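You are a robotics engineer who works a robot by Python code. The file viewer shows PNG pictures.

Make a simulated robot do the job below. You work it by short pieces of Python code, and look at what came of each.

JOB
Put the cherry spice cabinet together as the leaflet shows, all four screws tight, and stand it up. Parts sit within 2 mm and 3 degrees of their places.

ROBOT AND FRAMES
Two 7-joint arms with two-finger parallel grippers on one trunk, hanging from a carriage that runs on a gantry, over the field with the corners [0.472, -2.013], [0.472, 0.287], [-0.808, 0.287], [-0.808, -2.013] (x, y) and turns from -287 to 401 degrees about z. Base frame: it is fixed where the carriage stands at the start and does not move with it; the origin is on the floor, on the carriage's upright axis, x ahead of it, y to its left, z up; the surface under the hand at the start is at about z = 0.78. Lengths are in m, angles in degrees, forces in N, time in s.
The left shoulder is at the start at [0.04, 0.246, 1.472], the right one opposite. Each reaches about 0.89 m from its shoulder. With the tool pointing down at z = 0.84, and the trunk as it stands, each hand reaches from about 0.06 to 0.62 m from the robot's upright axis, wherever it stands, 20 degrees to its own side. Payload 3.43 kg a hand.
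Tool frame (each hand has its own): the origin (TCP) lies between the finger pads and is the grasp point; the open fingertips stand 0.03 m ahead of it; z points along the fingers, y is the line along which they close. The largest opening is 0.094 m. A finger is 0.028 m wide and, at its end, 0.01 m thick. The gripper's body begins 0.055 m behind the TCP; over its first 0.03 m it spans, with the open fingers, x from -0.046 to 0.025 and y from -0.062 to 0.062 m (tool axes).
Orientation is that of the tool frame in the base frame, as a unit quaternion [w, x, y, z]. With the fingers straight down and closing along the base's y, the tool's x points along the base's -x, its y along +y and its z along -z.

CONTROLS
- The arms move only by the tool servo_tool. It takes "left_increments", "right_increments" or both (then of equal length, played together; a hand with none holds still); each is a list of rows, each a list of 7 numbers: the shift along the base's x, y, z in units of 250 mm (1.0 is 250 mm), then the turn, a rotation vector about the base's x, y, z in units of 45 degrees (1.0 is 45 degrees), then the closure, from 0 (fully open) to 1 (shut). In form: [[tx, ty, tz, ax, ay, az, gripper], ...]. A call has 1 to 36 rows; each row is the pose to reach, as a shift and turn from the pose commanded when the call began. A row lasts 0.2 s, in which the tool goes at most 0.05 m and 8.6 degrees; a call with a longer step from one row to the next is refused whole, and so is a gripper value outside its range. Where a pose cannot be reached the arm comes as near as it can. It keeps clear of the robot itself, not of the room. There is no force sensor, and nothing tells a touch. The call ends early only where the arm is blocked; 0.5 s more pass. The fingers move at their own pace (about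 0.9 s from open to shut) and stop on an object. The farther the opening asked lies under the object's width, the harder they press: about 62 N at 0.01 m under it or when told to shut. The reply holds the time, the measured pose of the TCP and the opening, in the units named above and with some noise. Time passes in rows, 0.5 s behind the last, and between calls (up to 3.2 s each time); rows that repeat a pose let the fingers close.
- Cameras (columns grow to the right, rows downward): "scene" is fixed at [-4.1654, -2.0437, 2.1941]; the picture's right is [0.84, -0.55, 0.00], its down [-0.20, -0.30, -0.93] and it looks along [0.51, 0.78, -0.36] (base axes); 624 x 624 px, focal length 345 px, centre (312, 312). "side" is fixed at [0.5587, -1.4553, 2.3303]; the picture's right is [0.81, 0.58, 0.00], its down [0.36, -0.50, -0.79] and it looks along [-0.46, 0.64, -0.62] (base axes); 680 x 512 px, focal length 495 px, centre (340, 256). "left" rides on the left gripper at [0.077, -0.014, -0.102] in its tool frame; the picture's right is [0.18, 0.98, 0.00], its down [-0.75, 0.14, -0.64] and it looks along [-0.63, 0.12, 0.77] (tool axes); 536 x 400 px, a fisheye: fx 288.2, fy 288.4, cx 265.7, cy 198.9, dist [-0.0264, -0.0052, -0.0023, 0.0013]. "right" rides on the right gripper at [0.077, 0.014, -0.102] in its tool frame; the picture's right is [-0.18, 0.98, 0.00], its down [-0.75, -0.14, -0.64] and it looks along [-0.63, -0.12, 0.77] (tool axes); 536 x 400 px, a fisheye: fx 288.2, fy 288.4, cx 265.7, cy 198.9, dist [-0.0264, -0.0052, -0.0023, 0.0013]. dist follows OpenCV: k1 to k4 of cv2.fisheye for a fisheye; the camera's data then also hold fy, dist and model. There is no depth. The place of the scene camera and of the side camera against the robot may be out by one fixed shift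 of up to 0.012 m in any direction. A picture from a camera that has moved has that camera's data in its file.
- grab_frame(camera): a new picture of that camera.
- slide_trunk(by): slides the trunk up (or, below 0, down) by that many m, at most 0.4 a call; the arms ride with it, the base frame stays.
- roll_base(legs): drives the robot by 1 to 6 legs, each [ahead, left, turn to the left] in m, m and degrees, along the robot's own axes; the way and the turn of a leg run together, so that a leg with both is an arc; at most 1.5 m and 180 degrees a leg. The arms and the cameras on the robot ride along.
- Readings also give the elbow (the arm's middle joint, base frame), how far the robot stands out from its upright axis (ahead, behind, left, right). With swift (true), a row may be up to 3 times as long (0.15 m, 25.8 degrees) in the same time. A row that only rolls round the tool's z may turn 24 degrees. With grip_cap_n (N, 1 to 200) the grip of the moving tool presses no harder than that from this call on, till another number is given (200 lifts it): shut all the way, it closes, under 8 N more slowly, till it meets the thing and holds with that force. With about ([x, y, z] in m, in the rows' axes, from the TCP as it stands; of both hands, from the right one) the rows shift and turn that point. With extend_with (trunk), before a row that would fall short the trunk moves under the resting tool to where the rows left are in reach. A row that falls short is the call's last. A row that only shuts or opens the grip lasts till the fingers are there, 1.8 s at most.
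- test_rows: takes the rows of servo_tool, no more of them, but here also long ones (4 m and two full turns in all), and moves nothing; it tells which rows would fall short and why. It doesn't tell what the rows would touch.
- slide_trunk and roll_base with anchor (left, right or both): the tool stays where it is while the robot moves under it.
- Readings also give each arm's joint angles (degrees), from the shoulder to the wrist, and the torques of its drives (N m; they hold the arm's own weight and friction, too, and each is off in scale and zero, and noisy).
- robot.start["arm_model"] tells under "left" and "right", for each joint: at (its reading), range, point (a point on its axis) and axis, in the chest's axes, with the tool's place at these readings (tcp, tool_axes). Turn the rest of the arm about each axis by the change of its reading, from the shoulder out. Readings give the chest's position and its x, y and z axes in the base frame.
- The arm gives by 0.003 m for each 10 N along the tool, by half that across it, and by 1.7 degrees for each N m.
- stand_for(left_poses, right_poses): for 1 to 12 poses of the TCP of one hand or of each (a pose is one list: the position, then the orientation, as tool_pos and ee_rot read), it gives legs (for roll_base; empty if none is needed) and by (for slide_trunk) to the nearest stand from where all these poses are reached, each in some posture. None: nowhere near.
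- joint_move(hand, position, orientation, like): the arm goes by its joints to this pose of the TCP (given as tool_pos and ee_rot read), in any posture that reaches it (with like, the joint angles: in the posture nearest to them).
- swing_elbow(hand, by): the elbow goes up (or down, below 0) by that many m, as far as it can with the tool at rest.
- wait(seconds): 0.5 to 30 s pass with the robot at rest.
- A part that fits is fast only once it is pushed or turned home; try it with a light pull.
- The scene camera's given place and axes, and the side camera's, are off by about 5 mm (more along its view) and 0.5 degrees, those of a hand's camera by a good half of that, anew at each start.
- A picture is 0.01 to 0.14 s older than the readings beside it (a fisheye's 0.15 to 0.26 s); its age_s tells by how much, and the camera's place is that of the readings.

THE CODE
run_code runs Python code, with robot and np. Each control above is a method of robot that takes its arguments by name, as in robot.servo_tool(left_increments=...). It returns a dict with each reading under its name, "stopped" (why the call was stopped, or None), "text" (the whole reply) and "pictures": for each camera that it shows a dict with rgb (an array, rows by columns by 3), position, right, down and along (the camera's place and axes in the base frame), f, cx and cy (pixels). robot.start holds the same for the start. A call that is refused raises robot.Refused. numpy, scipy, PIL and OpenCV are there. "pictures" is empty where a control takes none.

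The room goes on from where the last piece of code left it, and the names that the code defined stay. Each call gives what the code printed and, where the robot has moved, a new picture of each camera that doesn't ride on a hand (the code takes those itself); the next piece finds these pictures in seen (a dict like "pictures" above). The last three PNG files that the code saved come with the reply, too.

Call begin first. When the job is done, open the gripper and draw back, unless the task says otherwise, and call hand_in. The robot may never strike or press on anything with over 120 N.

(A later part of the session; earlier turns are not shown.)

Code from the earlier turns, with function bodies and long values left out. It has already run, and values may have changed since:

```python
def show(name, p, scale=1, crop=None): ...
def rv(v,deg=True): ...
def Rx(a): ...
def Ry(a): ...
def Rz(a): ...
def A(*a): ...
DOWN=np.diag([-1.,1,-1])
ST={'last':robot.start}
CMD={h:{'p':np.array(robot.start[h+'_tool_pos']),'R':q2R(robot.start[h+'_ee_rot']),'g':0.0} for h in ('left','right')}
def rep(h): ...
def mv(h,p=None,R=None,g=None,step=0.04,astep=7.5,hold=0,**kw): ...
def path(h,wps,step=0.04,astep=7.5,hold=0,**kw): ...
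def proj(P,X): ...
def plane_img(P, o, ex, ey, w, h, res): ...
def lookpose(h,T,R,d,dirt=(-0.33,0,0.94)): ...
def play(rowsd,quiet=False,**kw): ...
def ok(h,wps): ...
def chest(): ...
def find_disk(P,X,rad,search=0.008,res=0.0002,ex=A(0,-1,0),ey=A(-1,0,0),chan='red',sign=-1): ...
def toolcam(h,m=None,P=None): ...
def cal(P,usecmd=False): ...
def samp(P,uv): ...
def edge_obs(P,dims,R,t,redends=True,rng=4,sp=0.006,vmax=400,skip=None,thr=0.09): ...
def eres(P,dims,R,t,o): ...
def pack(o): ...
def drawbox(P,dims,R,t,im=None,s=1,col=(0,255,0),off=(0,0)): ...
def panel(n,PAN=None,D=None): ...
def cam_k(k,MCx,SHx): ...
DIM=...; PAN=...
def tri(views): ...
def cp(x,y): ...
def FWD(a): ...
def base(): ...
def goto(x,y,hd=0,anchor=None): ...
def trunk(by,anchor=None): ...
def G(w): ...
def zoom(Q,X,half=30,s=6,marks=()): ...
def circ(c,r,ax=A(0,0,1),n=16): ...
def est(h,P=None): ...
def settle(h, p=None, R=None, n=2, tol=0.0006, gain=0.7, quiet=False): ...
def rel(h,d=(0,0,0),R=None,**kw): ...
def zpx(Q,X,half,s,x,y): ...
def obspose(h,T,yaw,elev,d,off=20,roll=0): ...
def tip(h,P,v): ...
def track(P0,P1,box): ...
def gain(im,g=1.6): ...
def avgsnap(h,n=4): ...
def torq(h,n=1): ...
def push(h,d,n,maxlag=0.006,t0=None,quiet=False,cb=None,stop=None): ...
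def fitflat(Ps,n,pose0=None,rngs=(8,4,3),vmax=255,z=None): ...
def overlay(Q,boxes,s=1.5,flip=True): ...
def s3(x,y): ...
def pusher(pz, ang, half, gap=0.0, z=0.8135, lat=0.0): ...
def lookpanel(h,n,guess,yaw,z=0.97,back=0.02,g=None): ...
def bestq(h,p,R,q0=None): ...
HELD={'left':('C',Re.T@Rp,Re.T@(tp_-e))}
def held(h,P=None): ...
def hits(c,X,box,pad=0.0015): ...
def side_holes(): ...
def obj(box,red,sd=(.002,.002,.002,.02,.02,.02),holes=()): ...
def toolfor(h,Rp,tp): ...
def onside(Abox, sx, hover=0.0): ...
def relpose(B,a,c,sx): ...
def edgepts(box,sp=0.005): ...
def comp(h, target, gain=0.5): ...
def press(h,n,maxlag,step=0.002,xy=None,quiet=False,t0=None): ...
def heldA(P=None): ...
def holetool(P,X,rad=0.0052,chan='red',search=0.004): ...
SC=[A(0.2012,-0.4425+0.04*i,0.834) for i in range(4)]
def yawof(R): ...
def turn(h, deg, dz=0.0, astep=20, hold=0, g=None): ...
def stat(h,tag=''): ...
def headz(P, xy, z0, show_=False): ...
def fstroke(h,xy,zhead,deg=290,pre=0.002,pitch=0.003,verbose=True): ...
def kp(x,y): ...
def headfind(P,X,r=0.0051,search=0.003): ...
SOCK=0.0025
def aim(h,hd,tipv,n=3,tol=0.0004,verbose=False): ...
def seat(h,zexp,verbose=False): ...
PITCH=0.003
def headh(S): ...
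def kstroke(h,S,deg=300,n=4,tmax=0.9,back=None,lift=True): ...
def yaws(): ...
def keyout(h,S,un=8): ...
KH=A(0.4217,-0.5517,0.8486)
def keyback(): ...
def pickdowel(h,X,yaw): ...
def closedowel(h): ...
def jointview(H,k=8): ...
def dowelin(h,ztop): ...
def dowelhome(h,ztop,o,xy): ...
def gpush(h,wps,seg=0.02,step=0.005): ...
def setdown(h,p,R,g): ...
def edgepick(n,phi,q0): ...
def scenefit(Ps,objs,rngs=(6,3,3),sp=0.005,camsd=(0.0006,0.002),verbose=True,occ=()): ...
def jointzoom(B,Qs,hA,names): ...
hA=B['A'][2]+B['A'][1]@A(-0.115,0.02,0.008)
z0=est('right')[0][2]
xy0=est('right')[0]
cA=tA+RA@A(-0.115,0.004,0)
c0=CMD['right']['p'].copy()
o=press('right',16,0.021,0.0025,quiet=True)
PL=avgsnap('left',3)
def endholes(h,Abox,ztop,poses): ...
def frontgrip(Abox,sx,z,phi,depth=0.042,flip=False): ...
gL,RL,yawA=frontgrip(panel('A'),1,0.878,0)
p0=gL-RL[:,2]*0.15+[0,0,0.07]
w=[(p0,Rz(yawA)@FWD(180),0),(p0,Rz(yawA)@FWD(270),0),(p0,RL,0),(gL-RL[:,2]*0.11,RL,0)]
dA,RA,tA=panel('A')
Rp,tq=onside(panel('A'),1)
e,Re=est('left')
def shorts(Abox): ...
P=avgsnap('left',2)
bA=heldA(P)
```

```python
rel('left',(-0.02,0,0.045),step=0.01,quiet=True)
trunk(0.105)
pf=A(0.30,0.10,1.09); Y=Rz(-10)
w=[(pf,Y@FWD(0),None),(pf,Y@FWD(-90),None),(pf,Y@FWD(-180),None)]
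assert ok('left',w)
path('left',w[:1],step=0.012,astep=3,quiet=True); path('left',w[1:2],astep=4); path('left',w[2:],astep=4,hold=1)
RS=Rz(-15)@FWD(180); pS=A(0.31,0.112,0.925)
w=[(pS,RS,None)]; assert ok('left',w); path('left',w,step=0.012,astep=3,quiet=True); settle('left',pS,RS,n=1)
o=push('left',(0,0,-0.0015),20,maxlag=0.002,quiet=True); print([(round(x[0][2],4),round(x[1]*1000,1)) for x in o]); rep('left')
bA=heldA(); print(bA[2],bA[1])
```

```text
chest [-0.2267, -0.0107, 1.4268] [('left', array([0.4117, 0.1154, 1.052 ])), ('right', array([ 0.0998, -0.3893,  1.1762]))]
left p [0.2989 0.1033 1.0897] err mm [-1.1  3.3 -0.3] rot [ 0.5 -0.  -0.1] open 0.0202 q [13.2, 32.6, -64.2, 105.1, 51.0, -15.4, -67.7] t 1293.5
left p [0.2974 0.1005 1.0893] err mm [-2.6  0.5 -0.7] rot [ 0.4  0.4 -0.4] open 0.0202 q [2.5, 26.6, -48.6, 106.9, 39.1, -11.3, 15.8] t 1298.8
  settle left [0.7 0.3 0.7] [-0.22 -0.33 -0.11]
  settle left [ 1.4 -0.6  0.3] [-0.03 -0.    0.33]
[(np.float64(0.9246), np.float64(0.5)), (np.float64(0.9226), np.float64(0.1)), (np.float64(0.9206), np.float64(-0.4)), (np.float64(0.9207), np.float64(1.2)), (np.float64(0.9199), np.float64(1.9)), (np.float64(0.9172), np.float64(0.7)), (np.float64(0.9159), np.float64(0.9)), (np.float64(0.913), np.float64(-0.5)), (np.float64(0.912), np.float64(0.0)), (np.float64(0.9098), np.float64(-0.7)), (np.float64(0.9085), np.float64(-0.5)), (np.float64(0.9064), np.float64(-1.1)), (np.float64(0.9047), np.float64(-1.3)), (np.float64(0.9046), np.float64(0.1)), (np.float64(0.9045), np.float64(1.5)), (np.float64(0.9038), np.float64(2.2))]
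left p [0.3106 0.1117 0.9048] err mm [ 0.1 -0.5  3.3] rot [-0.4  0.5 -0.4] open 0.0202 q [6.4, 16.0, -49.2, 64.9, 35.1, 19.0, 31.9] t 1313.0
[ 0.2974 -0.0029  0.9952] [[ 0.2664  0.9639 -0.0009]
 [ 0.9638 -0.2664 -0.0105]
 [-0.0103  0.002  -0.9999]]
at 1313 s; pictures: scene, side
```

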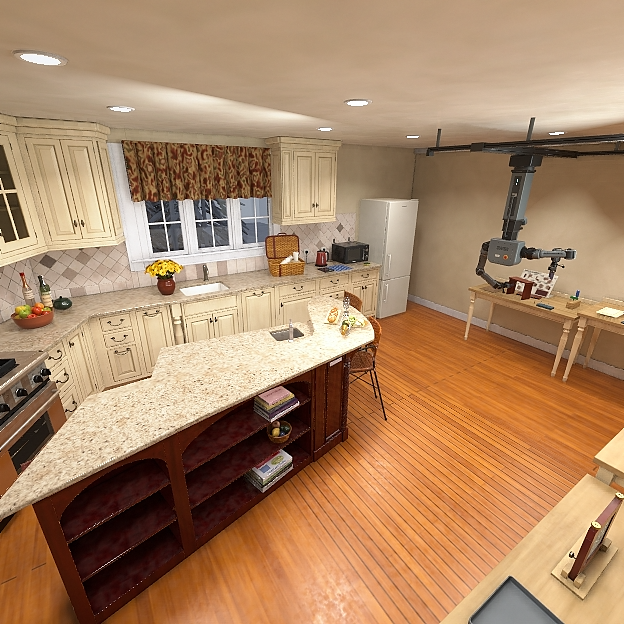

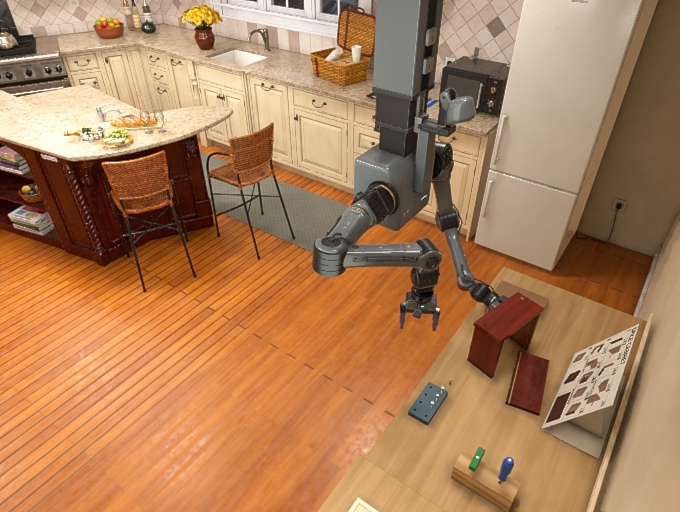

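```python
rel('left',(0,0,0.0015),R=rv(0.7*CMD['left']['R'][:,2]),quiet=True,hold=1)
bA=heldA(); yawU=np.degrees(np.arctan2(bA[1][1,1],bA[1][0,1]))
def flipA(x,y,yaw): return panel('A')[0],Rz(yaw)@np.array([[0,1,0],[1,0,0],[0,0,-1.]]),A(x,y,0.995)
UA=flipA(bA[2][0],bA[2][1],yawU); print(UA)
mv('left',g=G(0.055),hold=3,quiet=True); rel('left',CMD['left']['R']@A(0,0,-0.105),step=0.015,quiet=True)
goto(-0.22,-0.16)
gL,RL,_=frontgrip(UA,-1,0.905,180)
w=[(gL-RL[:,2]*0.105,RL,0)]; assert ok('left',w); path('left',w,step=0.02,hold=1,quiet=True)
P=avgsnap('left',2); sh=shorts(UA)
B,Qs=scenefit([P],{'A':obj(UA,True,(.003,.003,.0003,.001,.001,.01)),'D':obj(sh[1],False,(.003,.003,.0003,.001,.001,.01))})
show('a',overlay(cal(P),[UA]+sh,1.2))
```

```text
((0.27, 0.12, 0.016), array([[ 0.2635,  0.9647,  0.    ],
       [ 0.9647, -0.2635,  0.    ],
       [ 0.    ,  0.    , -1.    ]]), array([ 0.2964, -0.0014,  0.995 ]))
base [-0.2192 -0.1574 -0.7   ] chest [-0.2191, -0.1598, 1.4285] [('left', array([ 0.2142, -0.012 ,  0.9037])), ('right', array([ 0.1031, -0.54  ,  1.1763]))]
edges [(0, 'A', 40, 0.1), (0, 'D', 20, 0.13)] holes []
   A [ 1.7 -1.4  0. ] [-0.01 -0.01 -0.2 ]
   D [ 2.8  0.7 -0. ] [-0.01  0.    2.06]
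   0 [-0.2  0.  -0.1] [ 0.06  0.03 -0.07]
at 1324 s; pictures: scene, side, a.png
```

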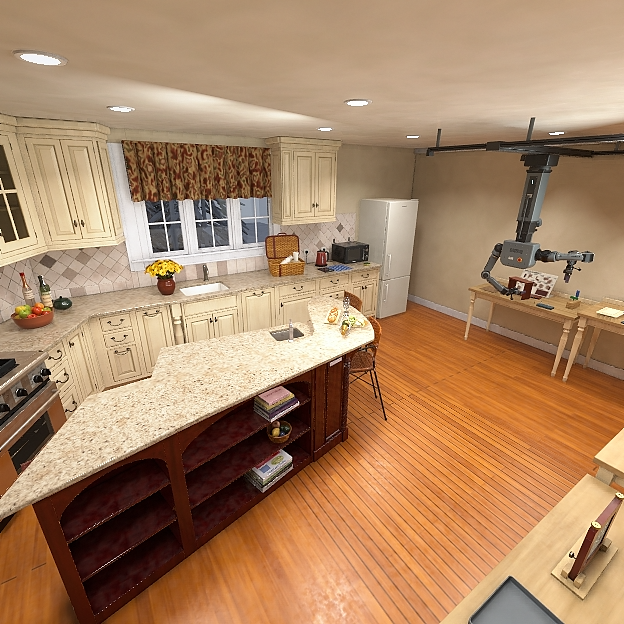

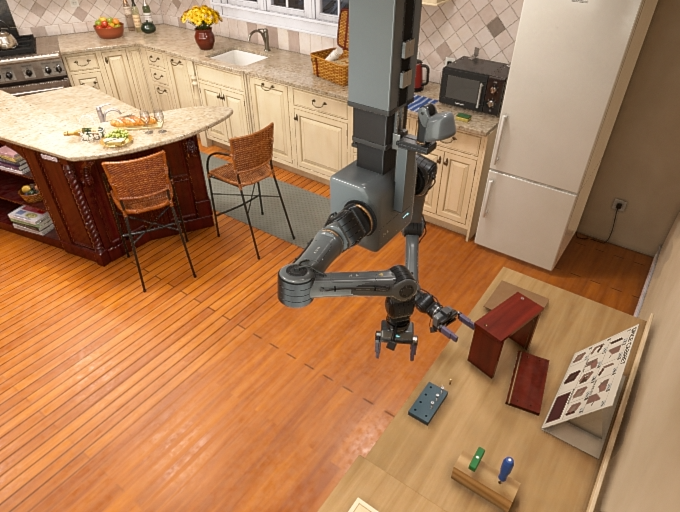

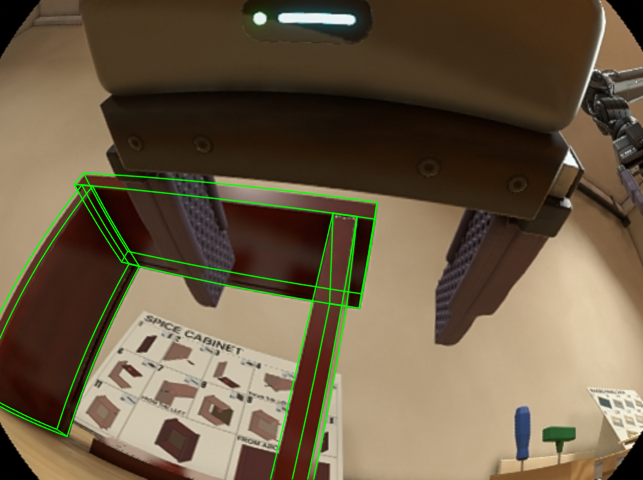

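```python
goto(-0.15,-0.15)
HS=UA[2]+UA[1]@A(-0.115,-0.025,-0.008); print(HS)
w=[((0.24,-0.35,1.14),Rz(150)@DOWN,0),(HS+[0,0,0.10],Rz(120)@DOWN,0)]; assert ok('right',w); path('right',w,quiet=True)
rel('right',(0,0,-0.03),step=0.01,quiet=True); Ps=[avgsnap('right',2)]
turn('right',-150,astep=22,hold=1); Ps.append(avgsnap('right',2))
OUTH=[(A(sx*0.115,-0.025,-0.008),0.0052,A(0,0,-1)) for sx in (-1,)]
B,Qs=scenefit(Ps,{'A':obj(UA,True,(.003,.003,.0003,.001,.001,.01),OUTH)})
UA=B['A']; HS=UA[2]+UA[1]@A(-0.115,-0.025,-0.008); print(HS,[holetool(P,HS)[0] for P in Ps])
gL,RL,_=frontgrip(UA,-1,0.905,180)
mv('left',gL,RL,g=G(0.05),step=0.01,quiet=True); settle('left',gL,RL,n=2,quiet=True)
mv('left',g=G(0.026),hold=1,quiet=True); mv('left',g=1,hold=4)
rel('left',(0,0,-0.002),quiet=True)
R=Rz(270)@Ry(14)@DOWN; mv('right',lookpose('right',HS,R,0.17,(-0.24,0,0.97)),R,hold=1,quiet=True); PV=avgsnap('right',3); print(cal(PV)['position']-HS)
show('a',gain(np.hstack([plane_img(cal(P),HS+[.012,.012,0],A(0,-1,0),A(-1,0,0),.024,.024,.0001) for P in Ps+[PV]]),1.5))
```

```text
base [-0.1485 -0.1484  0.    ] chest [-0.1497, -0.1524, 1.4288] [('left', array([ 0.2172, -0.0701,  0.9036])), ('right', array([ 0.1797, -0.5283,  1.1763]))]
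[ 0.242  -0.1057  1.003 ]
edges [(0, 'A', 62, 0.13), (1, 'A', 32, 0.41)] holes [(0, 'A'), (1, 'A')]
   A [ 1.7 -0.4  0.2] [-0.01 -0.   -0.25]
   0 [-0.1  1.  -0.7] [ 0.07  0.02 -0.  ]
   1 [ 0.  -1.   0.1] [-0.09  0.02  0.01]
[ 0.2433 -0.1059  1.0032] [array([ 0.2432, -0.1069,  1.0032]), array([ 0.2434, -0.104 ,  1.0032])]
left p [ 0.2484 -0.1073  0.9067] err mm [-2.   0.9  1.9] rot [ 0.  -0.1  0. ] open 0.0197 q [-7.5, 13.5, -56.1, 76.5, 44.9, 20.7, 20.8] t 1339.4
[0.0169 0.0035 0.1707]
at 1342 s; pictures: scene, side, a.png
```

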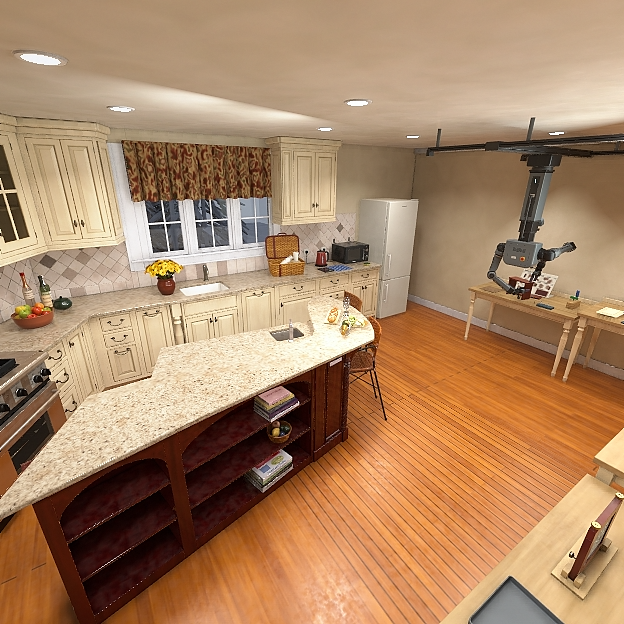

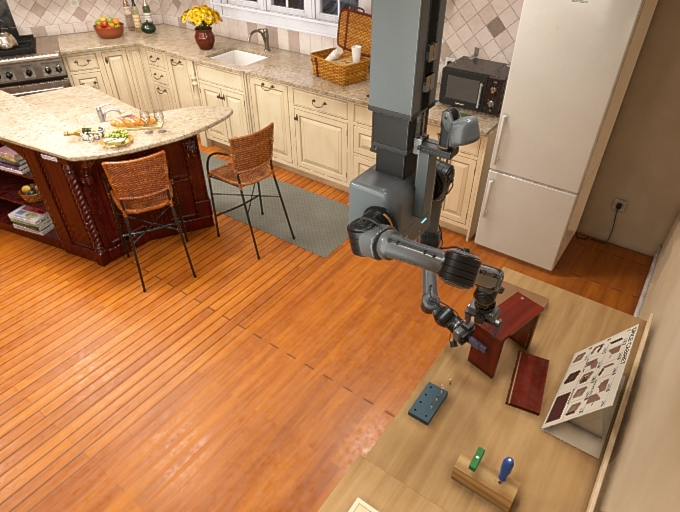

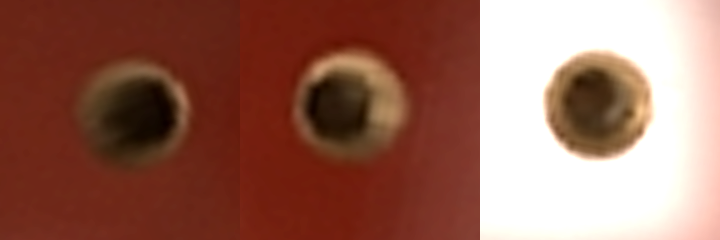

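```python
def ringfind(P,X,r=0.0051,search=0.003):
    Q=cal(P); g=np.arange(-search,search+1e-6,0.0002); DX,DY=np.meshgrid(g,g); a=np.arange(40)*2*np.pi/40; ring=np.c_[np.cos(a),np.sin(a),0*a]
    C=np.array(X)+np.stack([DX.ravel(),DY.ravel(),0*DX.ravel()],-1)
    def feat(c): return (c[...,0]-c[...,2])/(c.sum(-1)+20)
    ci=samp(Q,proj(Q,C[:,None]+ring*(r-0.0006))); co=samp(Q,proj(Q,C[:,None]+ring*(r+0.0006)))
    sc=np.clip((feat(ci)-feat(co))/0.1,-1,1).mean(1); k=sc.argmax(); return C[k],sc[k]
def pickscrew(h,X,yaw=180):
    R=Rz(yaw)@DOWN; X=np.array(X)
    w=[(X+[0,0,0.08],R,G(0.035))]; assert ok(h,w); path(h,w,quiet=True)
    mv(h,X+[0,0,0.045],step=0.01,quiet=True); settle(h,X+[0,0,0.045],R,n=1,quiet=True)
    P=avgsnap(h,3); Y,sc=ringfind(P,X); e,_=est(h,P); print('screw at',Y,sc); im1=zoom(cal(P),X-[0,0,.015],30,5,[circ(Y,.0051)]); assert sc>0.4
    rel(h,(Y-e)*[1,1,0]+[0,0,0.856-e[2]],g=G(0.022),step=0.006,hold=1,quiet=True)
    mv(h,g=G(0.015),hold=1,quiet=True); mv(h,g=1,hold=4,quiet=True); print('open',ST['last'][h+'_opening']); assert 0.006<ST['last'][h+'_opening']<0.011
    rel(h,(0,0,0.04),step=0.005,hold=1,quiet=True); rel(h,(0.04,0,0.03),hold=1,quiet=True)
    P=avgsnap(h,2); T=toolcam(h,P=P); return np.hstack([im1,zoom(T,(0,0,0.05),30,5,[np.array([[0,0,z] for z in np.arange(0.03,0.0801,0.005)])])])
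def setscrew(h,HS,yaw=330):
    tgt=HS+[0,0,0.072+0.014]
    mv(h,tgt,step=0.008,quiet=True); settle(h,tgt,n=1,quiet=True)
    for i in range(3):
        P=avgsnap(h,2); Y,yt,Re,sc,e=holetool(P,HS); print('hole in tool',np.round(yt*1000,1),round(sc,2)); assert sc>0.6
        if np.linalg.norm(yt[:2])<0.0006: break
        rel(h,Re@(yt*[1,1,0])*0.9,quiet=True)
    im=zoom(toolcam(h,P=P),(0,0,0.075),30,5,[np.array([[0,0,z] for z in np.arange(0.03,0.0801,0.005)]),circ(yt,.0052)])
    rel(h,(0,0,-0.008),step=0.004,quiet=True)
    o=push(h,(0,0,-0.002),20,maxlag=0.003,quiet=True); dep=HS[2]+0.072-o[-1][0][2]; print('screw depth mm',dep*1000,[round(x[1]*1000,1) for x in o])
    return dep,im
path('right',[(CMD['right']['p']+[0,0,0.06],Rz(250)@DOWN,0),((0.22,-0.40,1.10),Rz(180)@DOWN,None)],quiet=True)
im1=pickscrew('right',SC[1]+[0.0005,-0.0005,0])
w=[((0.26,-0.38,1.13),None,None),((0.26,-0.22,1.13),Rz(250)@DOWN,None),(HS+[0,0,0.11],Rz(330)@DOWN,None)]
assert ok('right',w); path('right',w,quiet=True)
dep,im2=setscrew('right',HS)
show('a',gain(np.hstack([im1,im2]),1.3))
if dep>0.0165:
    turn('right',280,astep=15); stat('right')
```

```text
screw at [ 0.2029 -0.403   0.834 ] 0.6150769
open 0.0083
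hole in tool [ 1.3  2.  85.8] 0.78
hole in tool [-0.4  0.8 84.4] 0.75
hole in tool [-0.4 -1.2 84.9] 0.78
screw depth mm 16.855509848779704 [np.float64(0.2), np.float64(0.6), np.float64(-0.1), np.float64(1.3), np.float64(0.5), np.float64(0.3), np.float64(0.3), np.float64(-0.1), np.float64(-0.4), np.float64(-0.4), np.float64(0.3), np.float64(0.9), np.float64(2.7), np.float64(4.4)]
 at [ 0.2435 -0.1055  1.0543] err [-1.  -0.4  0.4] rot(tool) [-0.2 -0.3 -0.1] q7 132.1 t7 0.13 open 0.0084 | L [ 0.2487 -0.1087  0.9028]
at 1387 s; pictures: scene, side, a.png
```

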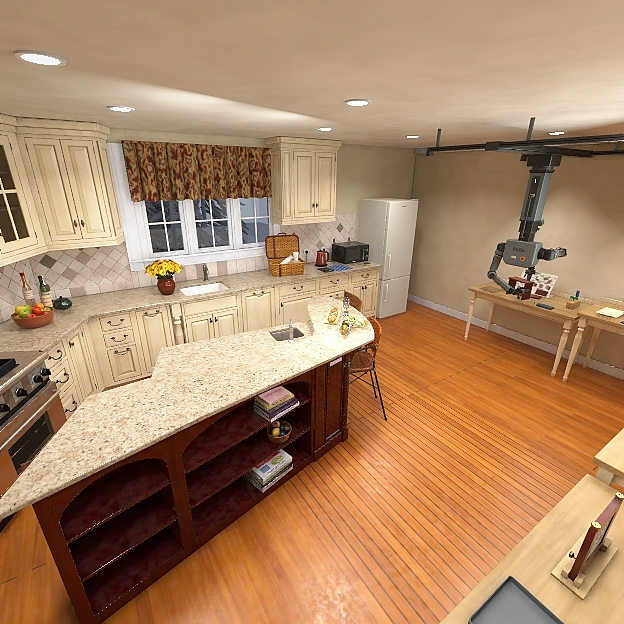

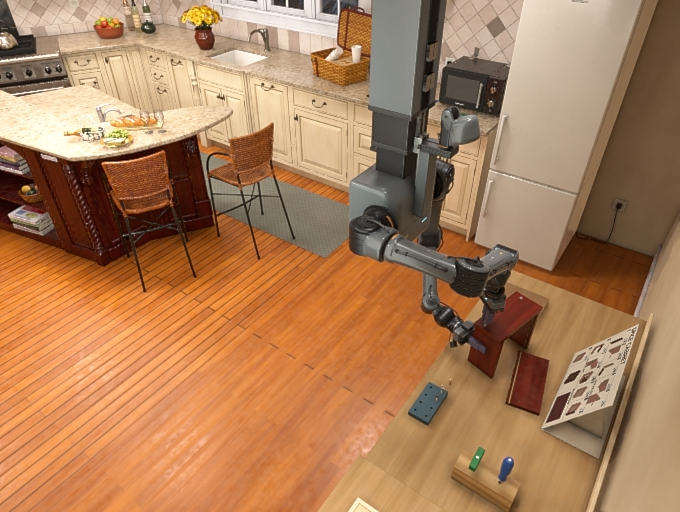

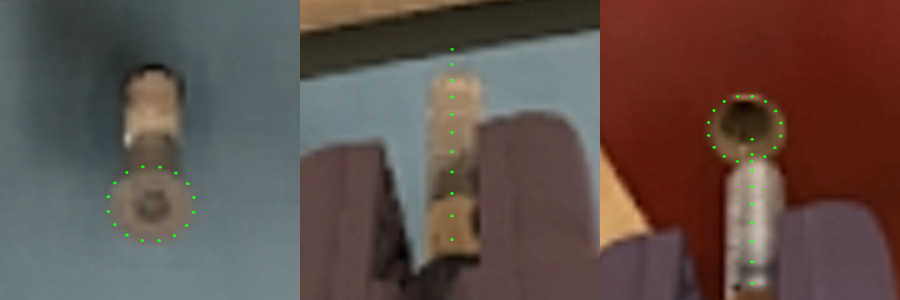

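```python
mv('right',g=G(0.025),hold=2,quiet=True)
def pickkey():
    c=CMD['right']; y0=yawof(c['R'])%360
    w=[(c['p']*[1,1,0]+[0,0,max(1.13,c['p'][2]+0.05)],None,None),((0.36,-0.38,1.12),Rz((y0+90)/2)@DOWN,G(0.045)),(A(0.423,-0.552,1.02),Rz(90)@DOWN,None)]
    assert ok('right',w); path('right',w,quiet=True); rel('right',(0,0,-0.04),step=0.01,quiet=True,hold=1)
    Ms=[]
    for k in range(2):
        rel('right',(0,0,-0.003),quiet=True); P=avgsnap('right',2); Q=cal(P)
        Y,sc,_=find_disk(Q,A(0.4225,-0.552,0.9144),0.0042,0.008,chan=lambda im:im[...,2],sign=1); Ms.append(Y); assert sc>0.7
    M=np.mean(Ms,0)
    im=plane_img(Q,M+[0.04,0.05,-0.002],A(0,-1,0),A(-1,0,0),0.1,0.08,0.0003).astype(int); g=(im[...,1]>im[...,0]+15)
    cols=[c for c in range(70,264) if g[:,c].sum()>30]; mid=[(np.argmax(g[:,c])+len(g)-np.argmax(g[::-1,c]))/2 for c in cols]
    ang=np.degrees(np.arctan(np.polyfit(cols,mid,1)[0])); print('mark',M,'handle turn',ang)
    yaw=90-ang; lean=(M[1]-KH[1])/0.10
    RK=Rz(yaw)@DOWN; RK=Rx(-np.degrees(lean))@RK
    kg=A((M[0]+KH[0])/2,M[1],0.9144)+RK[:,2]*0.027
    mv('right',kg-RK[:,2]*0.065,RK,step=0.01,quiet=True); settle('right',kg-RK[:,2]*0.065,RK,n=1,quiet=True)
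    rel('right',RK[:,2]*0.04,step=0.008,quiet=True)
    o=push('right',RK[:,2]*0.005,5,maxlag=0.004,quiet=True,t0=np.zeros(7)); assert o[-1][1]<0.004; settle('right',kg,RK,n=1,quiet=True)
    mv('right',g=G(0.03),hold=1,quiet=True); mv('right',g=1,hold=4,quiet=True); zg=est('right')[0][2]; print('open',ST['last']['right_opening'],'z',zg)
    rel('right',(0,0,0.03),step=0.005,quiet=True); rel('right',(0,0,0.07),step=0.01,hold=1,quiet=True)
    mv('right',(0.40,-0.45,1.06),Rz(90)@DOWN,hold=1,quiet=True)
    P=avgsnap('right',3); T=toolcam('right',P=P); tz=0.1016+zg-0.8881; mz=zg-0.9144
    Ym,sc,_=find_disk(T,A(0,0,mz),0.0042,0.005,chan=lambda im:im[...,2],sign=1,ex=A(0,1,0),ey=A(-1,0,0)); print('mark in tool',Ym,sc,'tip z',tz)
    return T,tz,Ym
T,tz,Ym=pickkey()
show('a',gain(zoom(T,(0,0,tz-0.005),16,12,[circ((0,0,tz),.0022),A(0,0,tz)]),1.2))
```

```text
mark [ 0.4236 -0.5564  0.9144] handle turn -0.07983213528153207
open 0.0253 z 0.8868629200367475
mark in tool [-0.0018 -0.0003 -0.0275] 0.8717239499092102 tip z 0.10036292003674752
at 1415 s; pictures: scene, side, a.png
```

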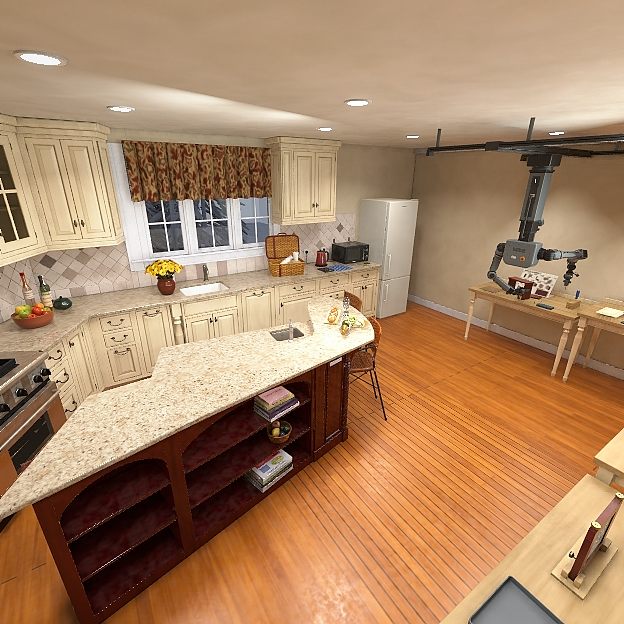

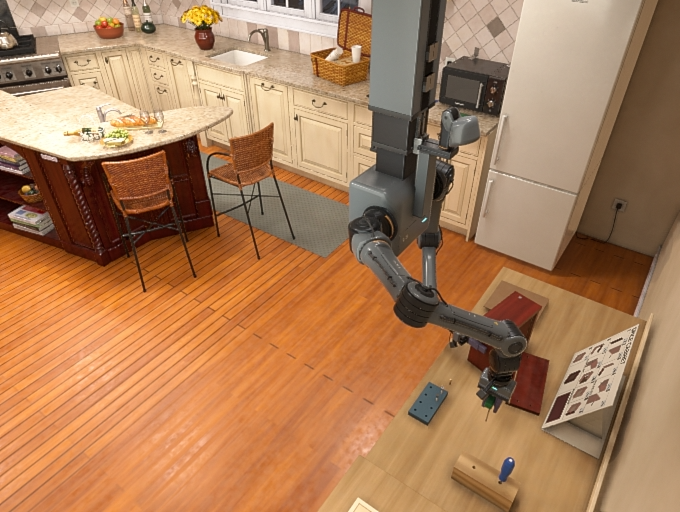

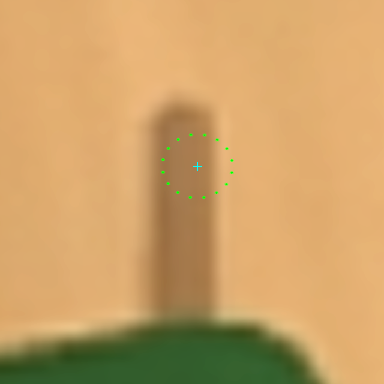

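```python
def tipfind(T,tz):
    # shaft silhouette against a plain ground, in the plane z=tz of the tool
    res=0.0001; im=plane_img(T,A(0.012,-0.008,tz),A(0,1,0),A(-1,0,0),0.016,0.02,res).astype(np.float32)
    bg=np.median(im[:25].reshape(-1,3),0); dd=np.linalg.norm(im-bg,axis=2); rows=dd[150:175].mean(0); lv=np.percentile(rows,85)
    w=np.clip(rows/lv,0,1); w=w*(w>0.25); yc=(w*np.arange(len(w))).sum()/w.sum()
    col=dd[:,int(yc)-8:int(yc)+9].mean(1); j=np.argmax(col>0.5*np.median(col[150:175]))
    return A(0.012-j*res-0.0021,-0.008+yc*res,tz)
def keycal(tz,spot=(0.42,-0.40)):
    mv('right',A(*spot,0.78+tz+0.012),Rz(90)@DOWN,step=0.02,quiet=True); rel('right',(0,0,-0.004),quiet=True); zs=[]
    for k in range(2):
        o=push('right',(0,0,-0.001),20,maxlag=0.0028,quiet=True,t0=np.zeros(7)); zs.append(o[-1][0][2]); rel('right',(0,0,0.006),quiet=True)
    tz=np.mean(zs)-0.78; rel('right',(0,0,0.12),quiet=True,hold=1)
    P=avgsnap('right',4); T=toolcam('right',P=P); tp=tipfind(T,tz); print(zs,'tip',tp*1000)
    return tp,T
KTIP,T=keycal(tz)
show('a',gain(zoom(T,(0,0,tz-0.005),16,10,[circ(KTIP,.0022),KTIP]),1.2))
```

```text
[np.float64(0.8804070819087356), np.float64(0.8800803338514446)] tip [  1.6     -1.6156 100.2437]
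at 1430 s; pictures: scene, side, a.png
```

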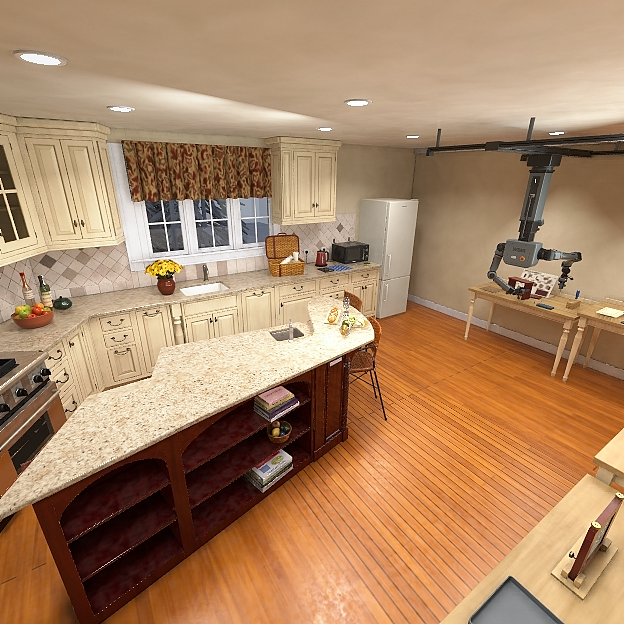

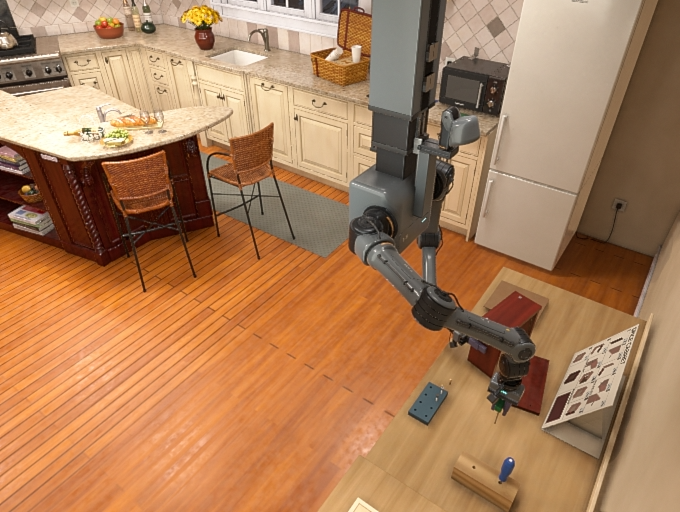

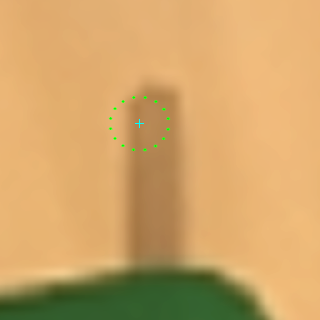

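```python
def tipfind(T,tz):
    res=0.0001; im=plane_img(T,A(0.012,-0.008,tz),A(0,1,0),A(-1,0,0),0.016,0.019,res).astype(np.float32).mean(2)
    xs=np.linspace(0,1,im.shape[1]); l=im[:,5:25].mean(1)[:,None]; r=im[:,-25:-5].mean(1)[:,None]; dd=np.abs(im-(l+(r-l)*xs))
    rows=dd[120:160].mean(0); w=(rows>0.5*rows.max()); yc=np.mean(np.nonzero(w)[0])
    col=dd[:,int(yc)-8:int(yc)+9].mean(1); j=np.argmax(col>0.5*np.median(col[120:160]))
    return A(0.012-j*res-0.0021,-0.008+yc*res,tz)
KTIP=tipfind(T,KTIP[2]); print(KTIP*1000)
def turn(h,deg,dz=0.0,astep=20,hold=0,g=None,about=None):
    c=CMD[h]; rows=[]
    if about is not None: astep=min(astep,8.4)
    n=int(np.ceil(abs(deg)/astep)); ab=np.zeros(3) if about is None else np.array(about)*[1,1,0]
    for i in range(1,n+1):
        R=c['R']@Rz(deg*i/n); rows.append((c['p']+c['R']@ab-R@ab+c['R'][:,2]*dz*i/n,R,c['g'] if g is None else g))
    rows+=[rows[-1]]*hold
    return play({h:rows},quiet=True)
def kstroke(h,S,deg=300,n=4,tmax=0.9,back=None,lift=True,verbose=True):
    back=deg if back is None else back
    if lift:
        mv(h,A(*CMD[h]['p'][:2],S['z']),quiet=True); un=0.5+S.get('unw',3.4)*S.get('t',0); turn(h,-un,about=KTIP)
        mv(h,A(*CMD[h]['p'][:2],S['z']+0.0095),step=0.003,quiet=True)
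        t0=CMD[h]['R']@KTIP
        if back>0: turn(h,-back,astep=22,hold=0)
        rel(h,(t0-CMD[h]['R']@KTIP)*[1,1,0]+[0,0,-0.001],quiet=True,hold=1)
    S['hd'][2]=S['z']-KTIP[2]+SOCK
    Y,d=aim(h,S['hd'],KTIP); S['hd'][:2]=0.7*S['hd'][:2]+0.3*Y[:2]
    z=seat(h,S['z']); log=['seat %.1f aim %.1f'%((z-S['z'])*1000,np.linalg.norm(d)*1000)]; S['turned']=0
    for k in range(n):
        turn(h,deg/n,dz=PITCH*deg/n/360,about=KTIP); e,Re=est(h); r=ST['last']; t7=r[h+'_joint torques'][6]
        log.append('%.1f t%.2f'%((e[2]-KTIP[2]+SOCK-S['top'])*1000,t7)); S['z']=e[2]; S['t']=t7; S['turned']+=deg/n
        if t7>tmax or r[h+'_opening']>S.get('omax',0.029): break
    if verbose: print(' | '.join(log),'q7',r[h+'_joint angles'][6])
def startkey(HS,top):
    hd=A(HS[0],HS[1],top+0.0315); tgt=hd+[0,0,KTIP[2]+0.012]
    w=[(CMD['right']['p']*[1,1,0]+[0,0,tgt[2]+0.035],None,None),((CMD['right']['p']+tgt)/2*[1,1,0]+[0,0,tgt[2]+0.035],Rz(150)@DOWN,None),(tgt+[0,0,0.025],Rz(155)@DOWN,None)]
    assert ok('right',w); path('right',w,step=0.03,quiet=True); mv('right',tgt,step=0.005,quiet=True); rel('right',(0,0,-0.0005),quiet=True)
    Ys=[]
    for d in (0,-180):
        if d: turn('right',d,astep=22,hold=1); rel('right',(0,0,-0.0005),quiet=True)
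        for k in range(2):
            if k: rel('right',(0,0,-0.0007),quiet=True)
            P=avgsnap('right',2); Ys.append((cal(P),proj(cal(P),headfind(P,hd,search=0.004))))
    X,r_=tri(Ys); print('head',X,r_)
    S=dict(hd=X.copy(),top=top,z=X[2]+KTIP[2]-SOCK,t=0)
    rel('right',(0,0,-0.004),quiet=True)
    return S
S2_=startkey(HS,1.003)
kstroke('right',S2_,lift=False)
kstroke('right',S2_)
P=avgsnap('right',3); show('a',gain(zoom(cal(P),S2_['hd'],20,8),1.3))
```

```text
[  2.1     -1.1    100.2437]
head [ 0.2435 -0.1061  1.0304] [0.8, 1.1, 0.3, 1.3]
seat 6.3 aim 0.2 | 31.8 t0.23 | 30.4 t0.20 | 30.6 t0.23 | 29.2 t0.28 q7 152.2
seat 0.0 aim 0.4 | 28.1 t0.18 | 28.4 t0.27 | 27.7 t0.35 | 27.7 t0.24 q7 150.9
at 1478 s; pictures: scene, side, a.png
```

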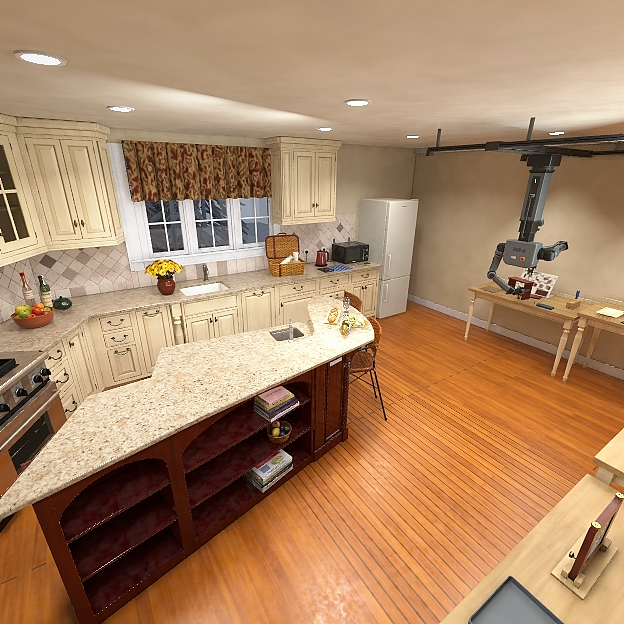

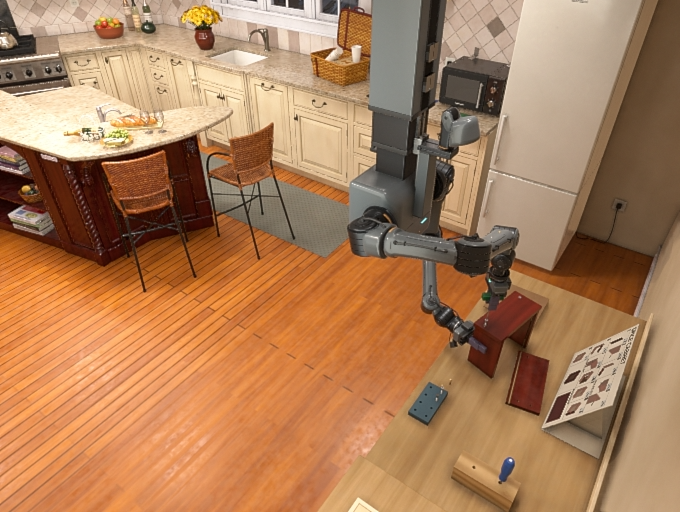

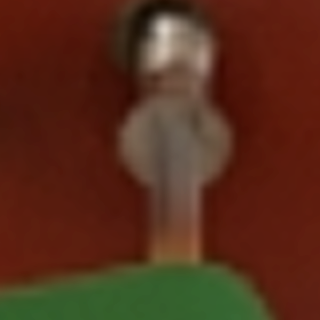

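```python
def drive(h,S,maxs=18):
    for i in range(maxs):
        if headh(S)>0.0075: kstroke(h,S,tmax=1.45)
        else: kstroke(h,S,n=15,tmax=1.45)
        if S['t']>1.45: return True
    return False
def tighten(h,S,tgt=2.25):
    log=[]
    for i in range(30):
        if ST['last'][h+'_joint angles'][6]>165: print('wrist near its end',log); return False
        turn(h,2.5,hold=1,about=KTIP); t=torq(h,2)[6]; log.append(round(float(t),2)); S['t']=t
        if t>tgt or ST['last'][h+'_opening']>0.028: break
    S['z']=est(h)[0][2]; print('tighten',log,'open',ST['last'][h+'_opening'],'head',headh(S)*1000); return t>tgt
done=drive('right',S2_)
print(done,headh(S2_))
if done and headh(S2_)<0.004: print(tighten('right',S2_))
P=avgsnap('right',3); show('a',gain(zoom(cal(P),S2_['hd'],20,8),1.3)); rep('left')
```

```text
seat 2.5 aim 0.3 | 29.9 t0.05 | 30.5 t0.04 | 29.7 t0.07 | 27.4 t0.12 q7 149.8
seat -0.6 aim 0.2 | 26.2 t0.33 | 25.8 t0.38 | 24.7 t0.37 | 24.1 t0.41 q7 147.9
seat 2.7 aim 0.4 | 27.1 t0.03 | 28.0 t0.08 | 27.5 t0.09 | 23.8 t-0.03 q7 147.3
seat 3.2 aim 1.0 | 27.9 t0.00 | 27.1 t0.08 | 28.1 t0.05 | 23.8 t0.02 q7 146.7
seat 1.4 aim 0.9 | 24.3 t0.43 | 22.9 t0.45 | 22.9 t0.46 | 21.9 t0.39 q7 145.5
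seat 3.1 aim 0.6 | 24.9 t0.10 | 24.6 t0.06 | 24.6 t0.04 | 21.4 t0.48 q7 144.0
seat 3.0 aim 0.7 | 24.1 t0.07 | 24.2 t0.02 | 24.8 t0.05 | 21.0 t-0.07 q7 142.2
seat 0.3 aim 0.5 | 20.9 t0.54 | 19.9 t0.54 | 20.0 t0.49 | 19.0 t0.57 q7 141.3
seat 2.4 aim 0.6 | 22.0 t0.05 | 21.9 t0.03 | 21.5 t0.07 | 18.7 t0.66 q7 138.5
seat 3.0 aim 0.3 | 21.7 t0.03 | 21.0 t0.03 | 21.8 t0.07 | 18.5 t-0.03 q7 136.1
seat 3.0 aim 0.3 | 21.4 t0.00 | 21.7 t0.07 | 21.5 t-0.02 | 19.0 t0.03 q7 136.0
seat -0.8 aim 0.2 | 18.1 t0.61 | 17.5 t0.53 | 17.1 t0.67 | 16.1 t0.61 q7 134.9
seat 3.3 aim 0.4 | 18.1 t0.09 | 19.3 t-0.01 | 19.4 t0.06 | 16.2 t0.01 q7 133.4
seat -0.7 aim 0.2 | 16.1 t0.69 | 14.8 t0.70 | 13.4 t0.73 | 13.9 t0.78 q7 131.9
seat 3.6 aim 1.1 | 16.8 t0.10 | 16.9 t0.09 | 15.3 t-0.60 | 13.0 t0.82 q7 128.5
seat 3.2 aim 0.1 | 15.7 t0.08 | 15.7 t0.03 | 15.7 t0.09 | 12.9 t0.75 q7 125.2
seat 0.3 aim 0.6 | 12.1 t0.84 | 11.8 t0.77 | 11.0 t0.87 | 10.0 t0.86 q7 122.6
seat 3.1 aim 0.5 | 13.9 t0.06 | 13.8 t0.05 | 12.9 t0.07 | 10.8 t0.18 q7 119.8
False 0.010839186206989426
left p [ 0.2498 -0.1071  0.9025] err mm [-0.6  1.1 -0.3] rot [-0.1 -0.4 -0.1] open 0.0197 q [-7.1, 13.3, -56.5, 75.5, 45.4, 21.2, 21.5] t 1844.0
at 1844 s; pictures: scene, side, a.png
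```

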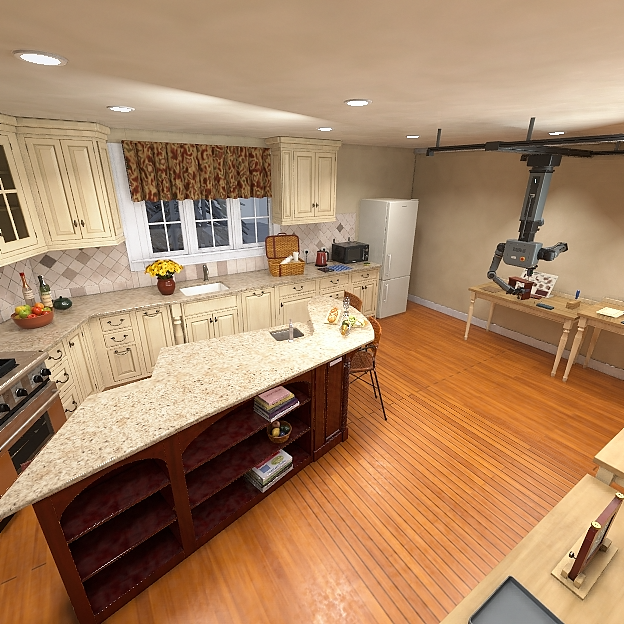

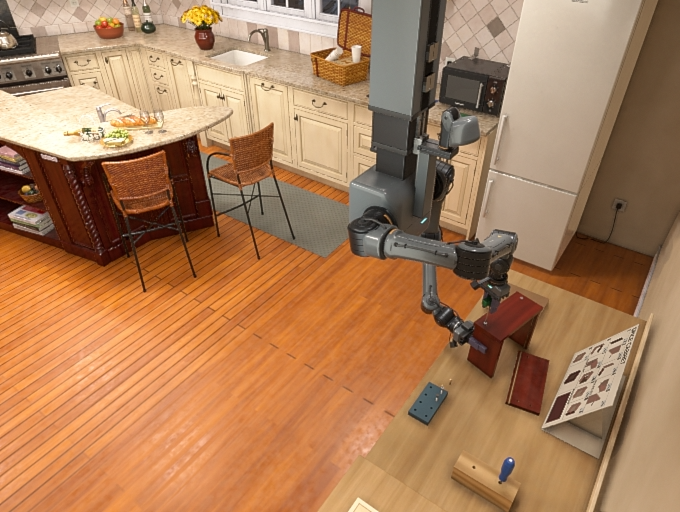

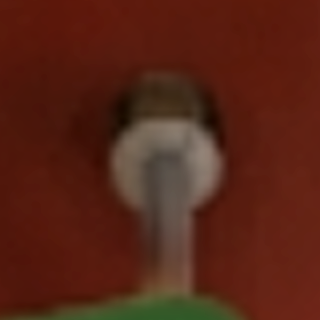

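```python
S=S2_; mv('right',A(*CMD['right']['p'][:2],S['z']-0.002),quiet=True)
for i in range(4):
    turn('right',6,about=KTIP,hold=1); stat('right')
    P=avgsnap('right',3); e,Re=est('right',P); hd=A(*S['hd'][:2],e[2]-KTIP[2]+SOCK); Y=headfind(P,hd); print('   head in tool',np.round(Re.T@(Y-e)*1000,2))
S['z']=est('right')[0][2]; S['t']=torq('right')[6]; print(KTIP*1000,S)
```

```text
at [ 0.2408 -0.1027  1.1118] err [-1.  -0.8  2.2] rot(tool) [ 0.3 -0.2 -0.9] q7 124.9 t7 0.65 open 0.0253 | L [ 0.2472 -0.1076  0.9016]
   head in tool [ 3.96  0.2  97.73]
 at [ 0.2398 -0.1037  1.1119] err [-2.2 -1.8  2.3] rot(tool) [ 0.3 -0.4 -1.5] q7 131.1 t7 0.9 open 0.0253 | L [ 0.247  -0.1081  0.9028]
   head in tool [ 3.95  0.1  97.74]
 at [ 0.2412 -0.102   1.1121] err [-1.1 -0.   2.5] rot(tool) [ 0.2  0.  -1.2] q7 136.4 t7 0.89 open 0.0253 | L [ 0.2471 -0.1081  0.9028]
   head in tool [ 4.    0.07 97.75]
 at [ 0.2411 -0.1024  1.1123] err [-1.5 -0.3  2.7] rot(tool) [ 0.3  0.1 -1.3] q7 142.0 t7 0.9 open 0.0253 | L [ 0.2471 -0.1081  0.9028]
   head in tool [ 3.74 -0.03 97.75]
[  2.1     -1.1    100.2437] {'hd': array([ 0.2409, -0.1052,  1.013 ]), 'top': 1.003, 'z': np.float64(1.1122802612493254), 't': np.float64(0.82), 'turned': 300.0}
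at 1849 s; pictures: scene, side
```

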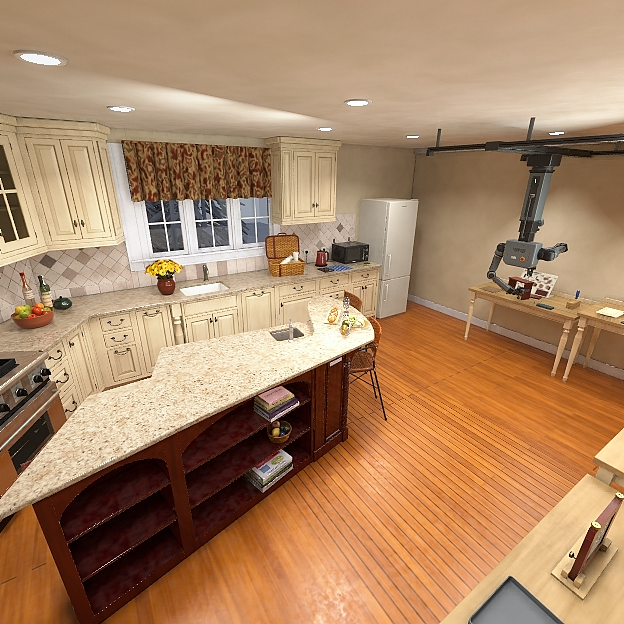

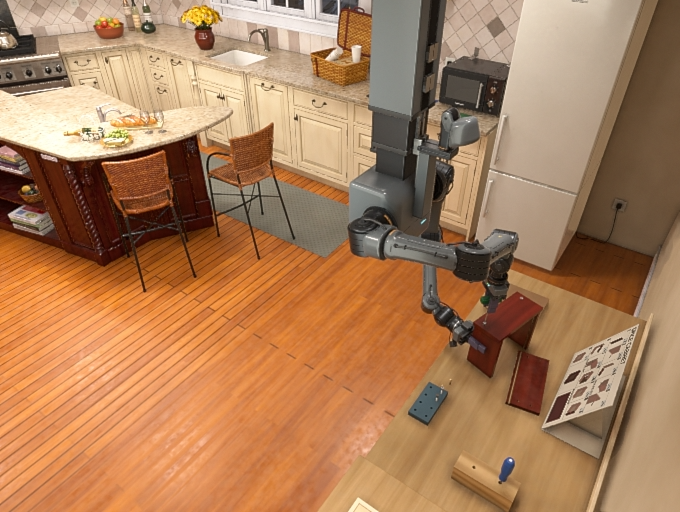

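```python
import inspect
def tipfrom(h,S,n=2):
    P=avgsnap(h,n); e,Re=est(h,P); hd=A(S['hd'][0],S['hd'][1],e[2]-KTIP[2]+SOCK)
    Y=headfind(P,hd); return Re.T@(Y-e),Y,P
t_,Y,P=tipfrom('right',S2_); print(t_,Y, stat('right') if 'stat' in globals() else '')
show('a',zoom(cal(P),Y,0.03,8,[Y]) if False else P['rgb'])
print(ST['last']['right_joint angles'],ST['last']['right_opening'],ST['last']['right_joint torques'])
```

```text
at [ 0.2411 -0.1023  1.1123] err [-1.4 -0.3  2.7] rot(tool) [ 0.3  0.1 -1.1] q7 142.2 t7 0.74 open 0.0253 | L [ 0.2471 -0.108   0.9028]
[0.004  0.     0.0978] [ 0.2385 -0.1056  1.0145] (array([ 0.2411, -0.1023,  1.1123]), array([ 0.2786,  0.1331, -1.0993]))
[98.4, 0.9, -107.8, 98.6, -71.7, 5.7, 142.2] 0.0253 [17.34, 1.27, 9.29, -0.92, 0.85, 0.37, 0.74]
at 1849 s; pictures: scene, side, a.png
```

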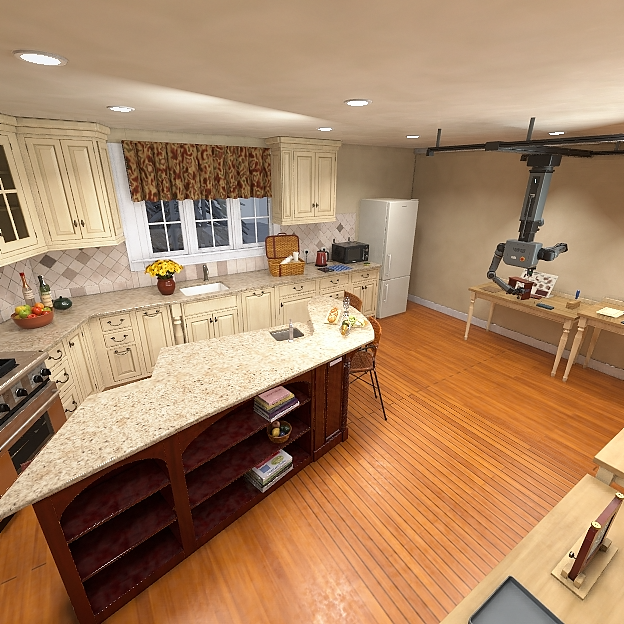

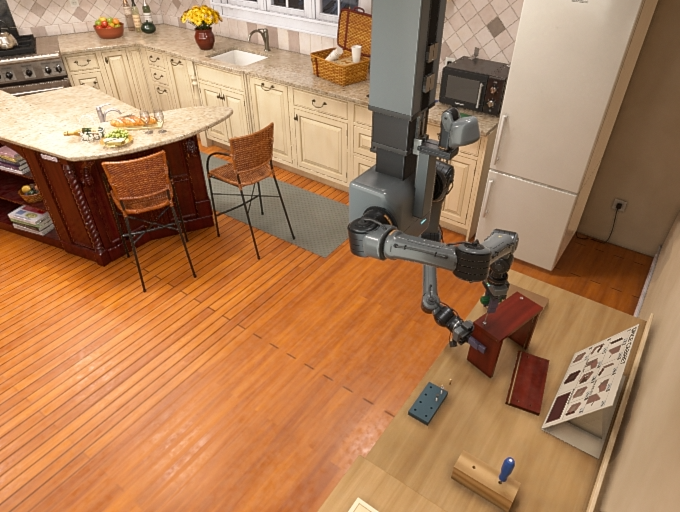

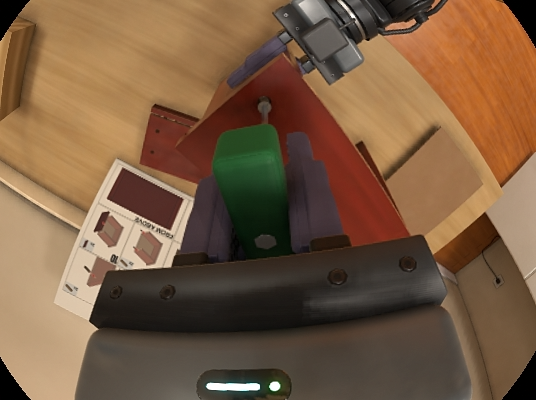

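```python
KTIP=A(0.0040,0.0,0.1002); S2_['hd'][:2]=Y[:2]
def kstroke2(h,S,n=4,tmax=1.45,lift=True,qend=152):
    global KTIP
    q7=ST['last'][h+'_joint angles'][6]
    if lift:
        mv(h,A(*CMD[h]['p'][:2],S['z']),quiet=True); un=0.5+S.get('unw',3.4)*S.get('t',0); turn(h,-un,about=KTIP)
        mv(h,A(*CMD[h]['p'][:2],S['z']+0.0095),step=0.003,quiet=True)
        q7=ST['last'][h+'_joint angles'][6]; back=60*int((q7+163)//60)
        t0=CMD[h]['R']@KTIP
        if back>0: turn(h,-back,astep=22,hold=0)
        rel(h,(t0-CMD[h]['R']@KTIP)*[1,1,0]+[0,0,-0.001],quiet=True,hold=1)
    S['hd'][2]=S['z']-KTIP[2]+SOCK
    for tr in range(3):
        Y,d=aim(h,S['hd'],KTIP); S['hd'][:2]=0.7*S['hd'][:2]+0.3*Y[:2]
        z=seat(h,S['z']); log=['seat %.1f aim %.1f'%((z-S['z'])*1000,np.linalg.norm(d)*1000)]
        break
    q7=ST['last'][h+'_joint angles'][6]; deg=qend-q7; S['turned']=0; z0=S['z']
    for k in range(n):
        turn(h,deg/n,dz=PITCH*deg/n/360,about=KTIP); e,Re=est(h); r=ST['last']; t7=r[h+'_joint torques'][6]
        log.append('%.1f t%.2f'%((e[2]-KTIP[2]+SOCK-S['top'])*1000,t7)); S['z']=e[2]; S['t']=t7; S['turned']+=deg/n
        if t7>tmax or r[h+'_opening']>S.get('omax',0.029): break
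    S['ok']=S['z']<z0-0.3*PITCH*S['turned']/360
    t_,Y,P=tipfrom(h,S,1)
    if S['ok'] and np.linalg.norm(t_[:2]-KTIP[:2])<0.002: KTIP=A(*(0.5*KTIP[:2]+0.5*t_[:2]),KTIP[2])
    if not S['ok']: S['z']=min(S['z'],z0)
    print(' | '.join(log),'q7',r[h+'_joint angles'][6],'ok',S['ok'],'tip',np.round(t_[:2]*1000,1))
kstroke2('right',S2_)
```

```text
seat -0.8 aim 0.2 | 9.5 t0.86 | 9.0 t0.91 | 8.1 t0.94 | 8.3 t0.92 q7 138.0 ok True tip [4.1 0.2]
at 1870 s; pictures: scene, side
```

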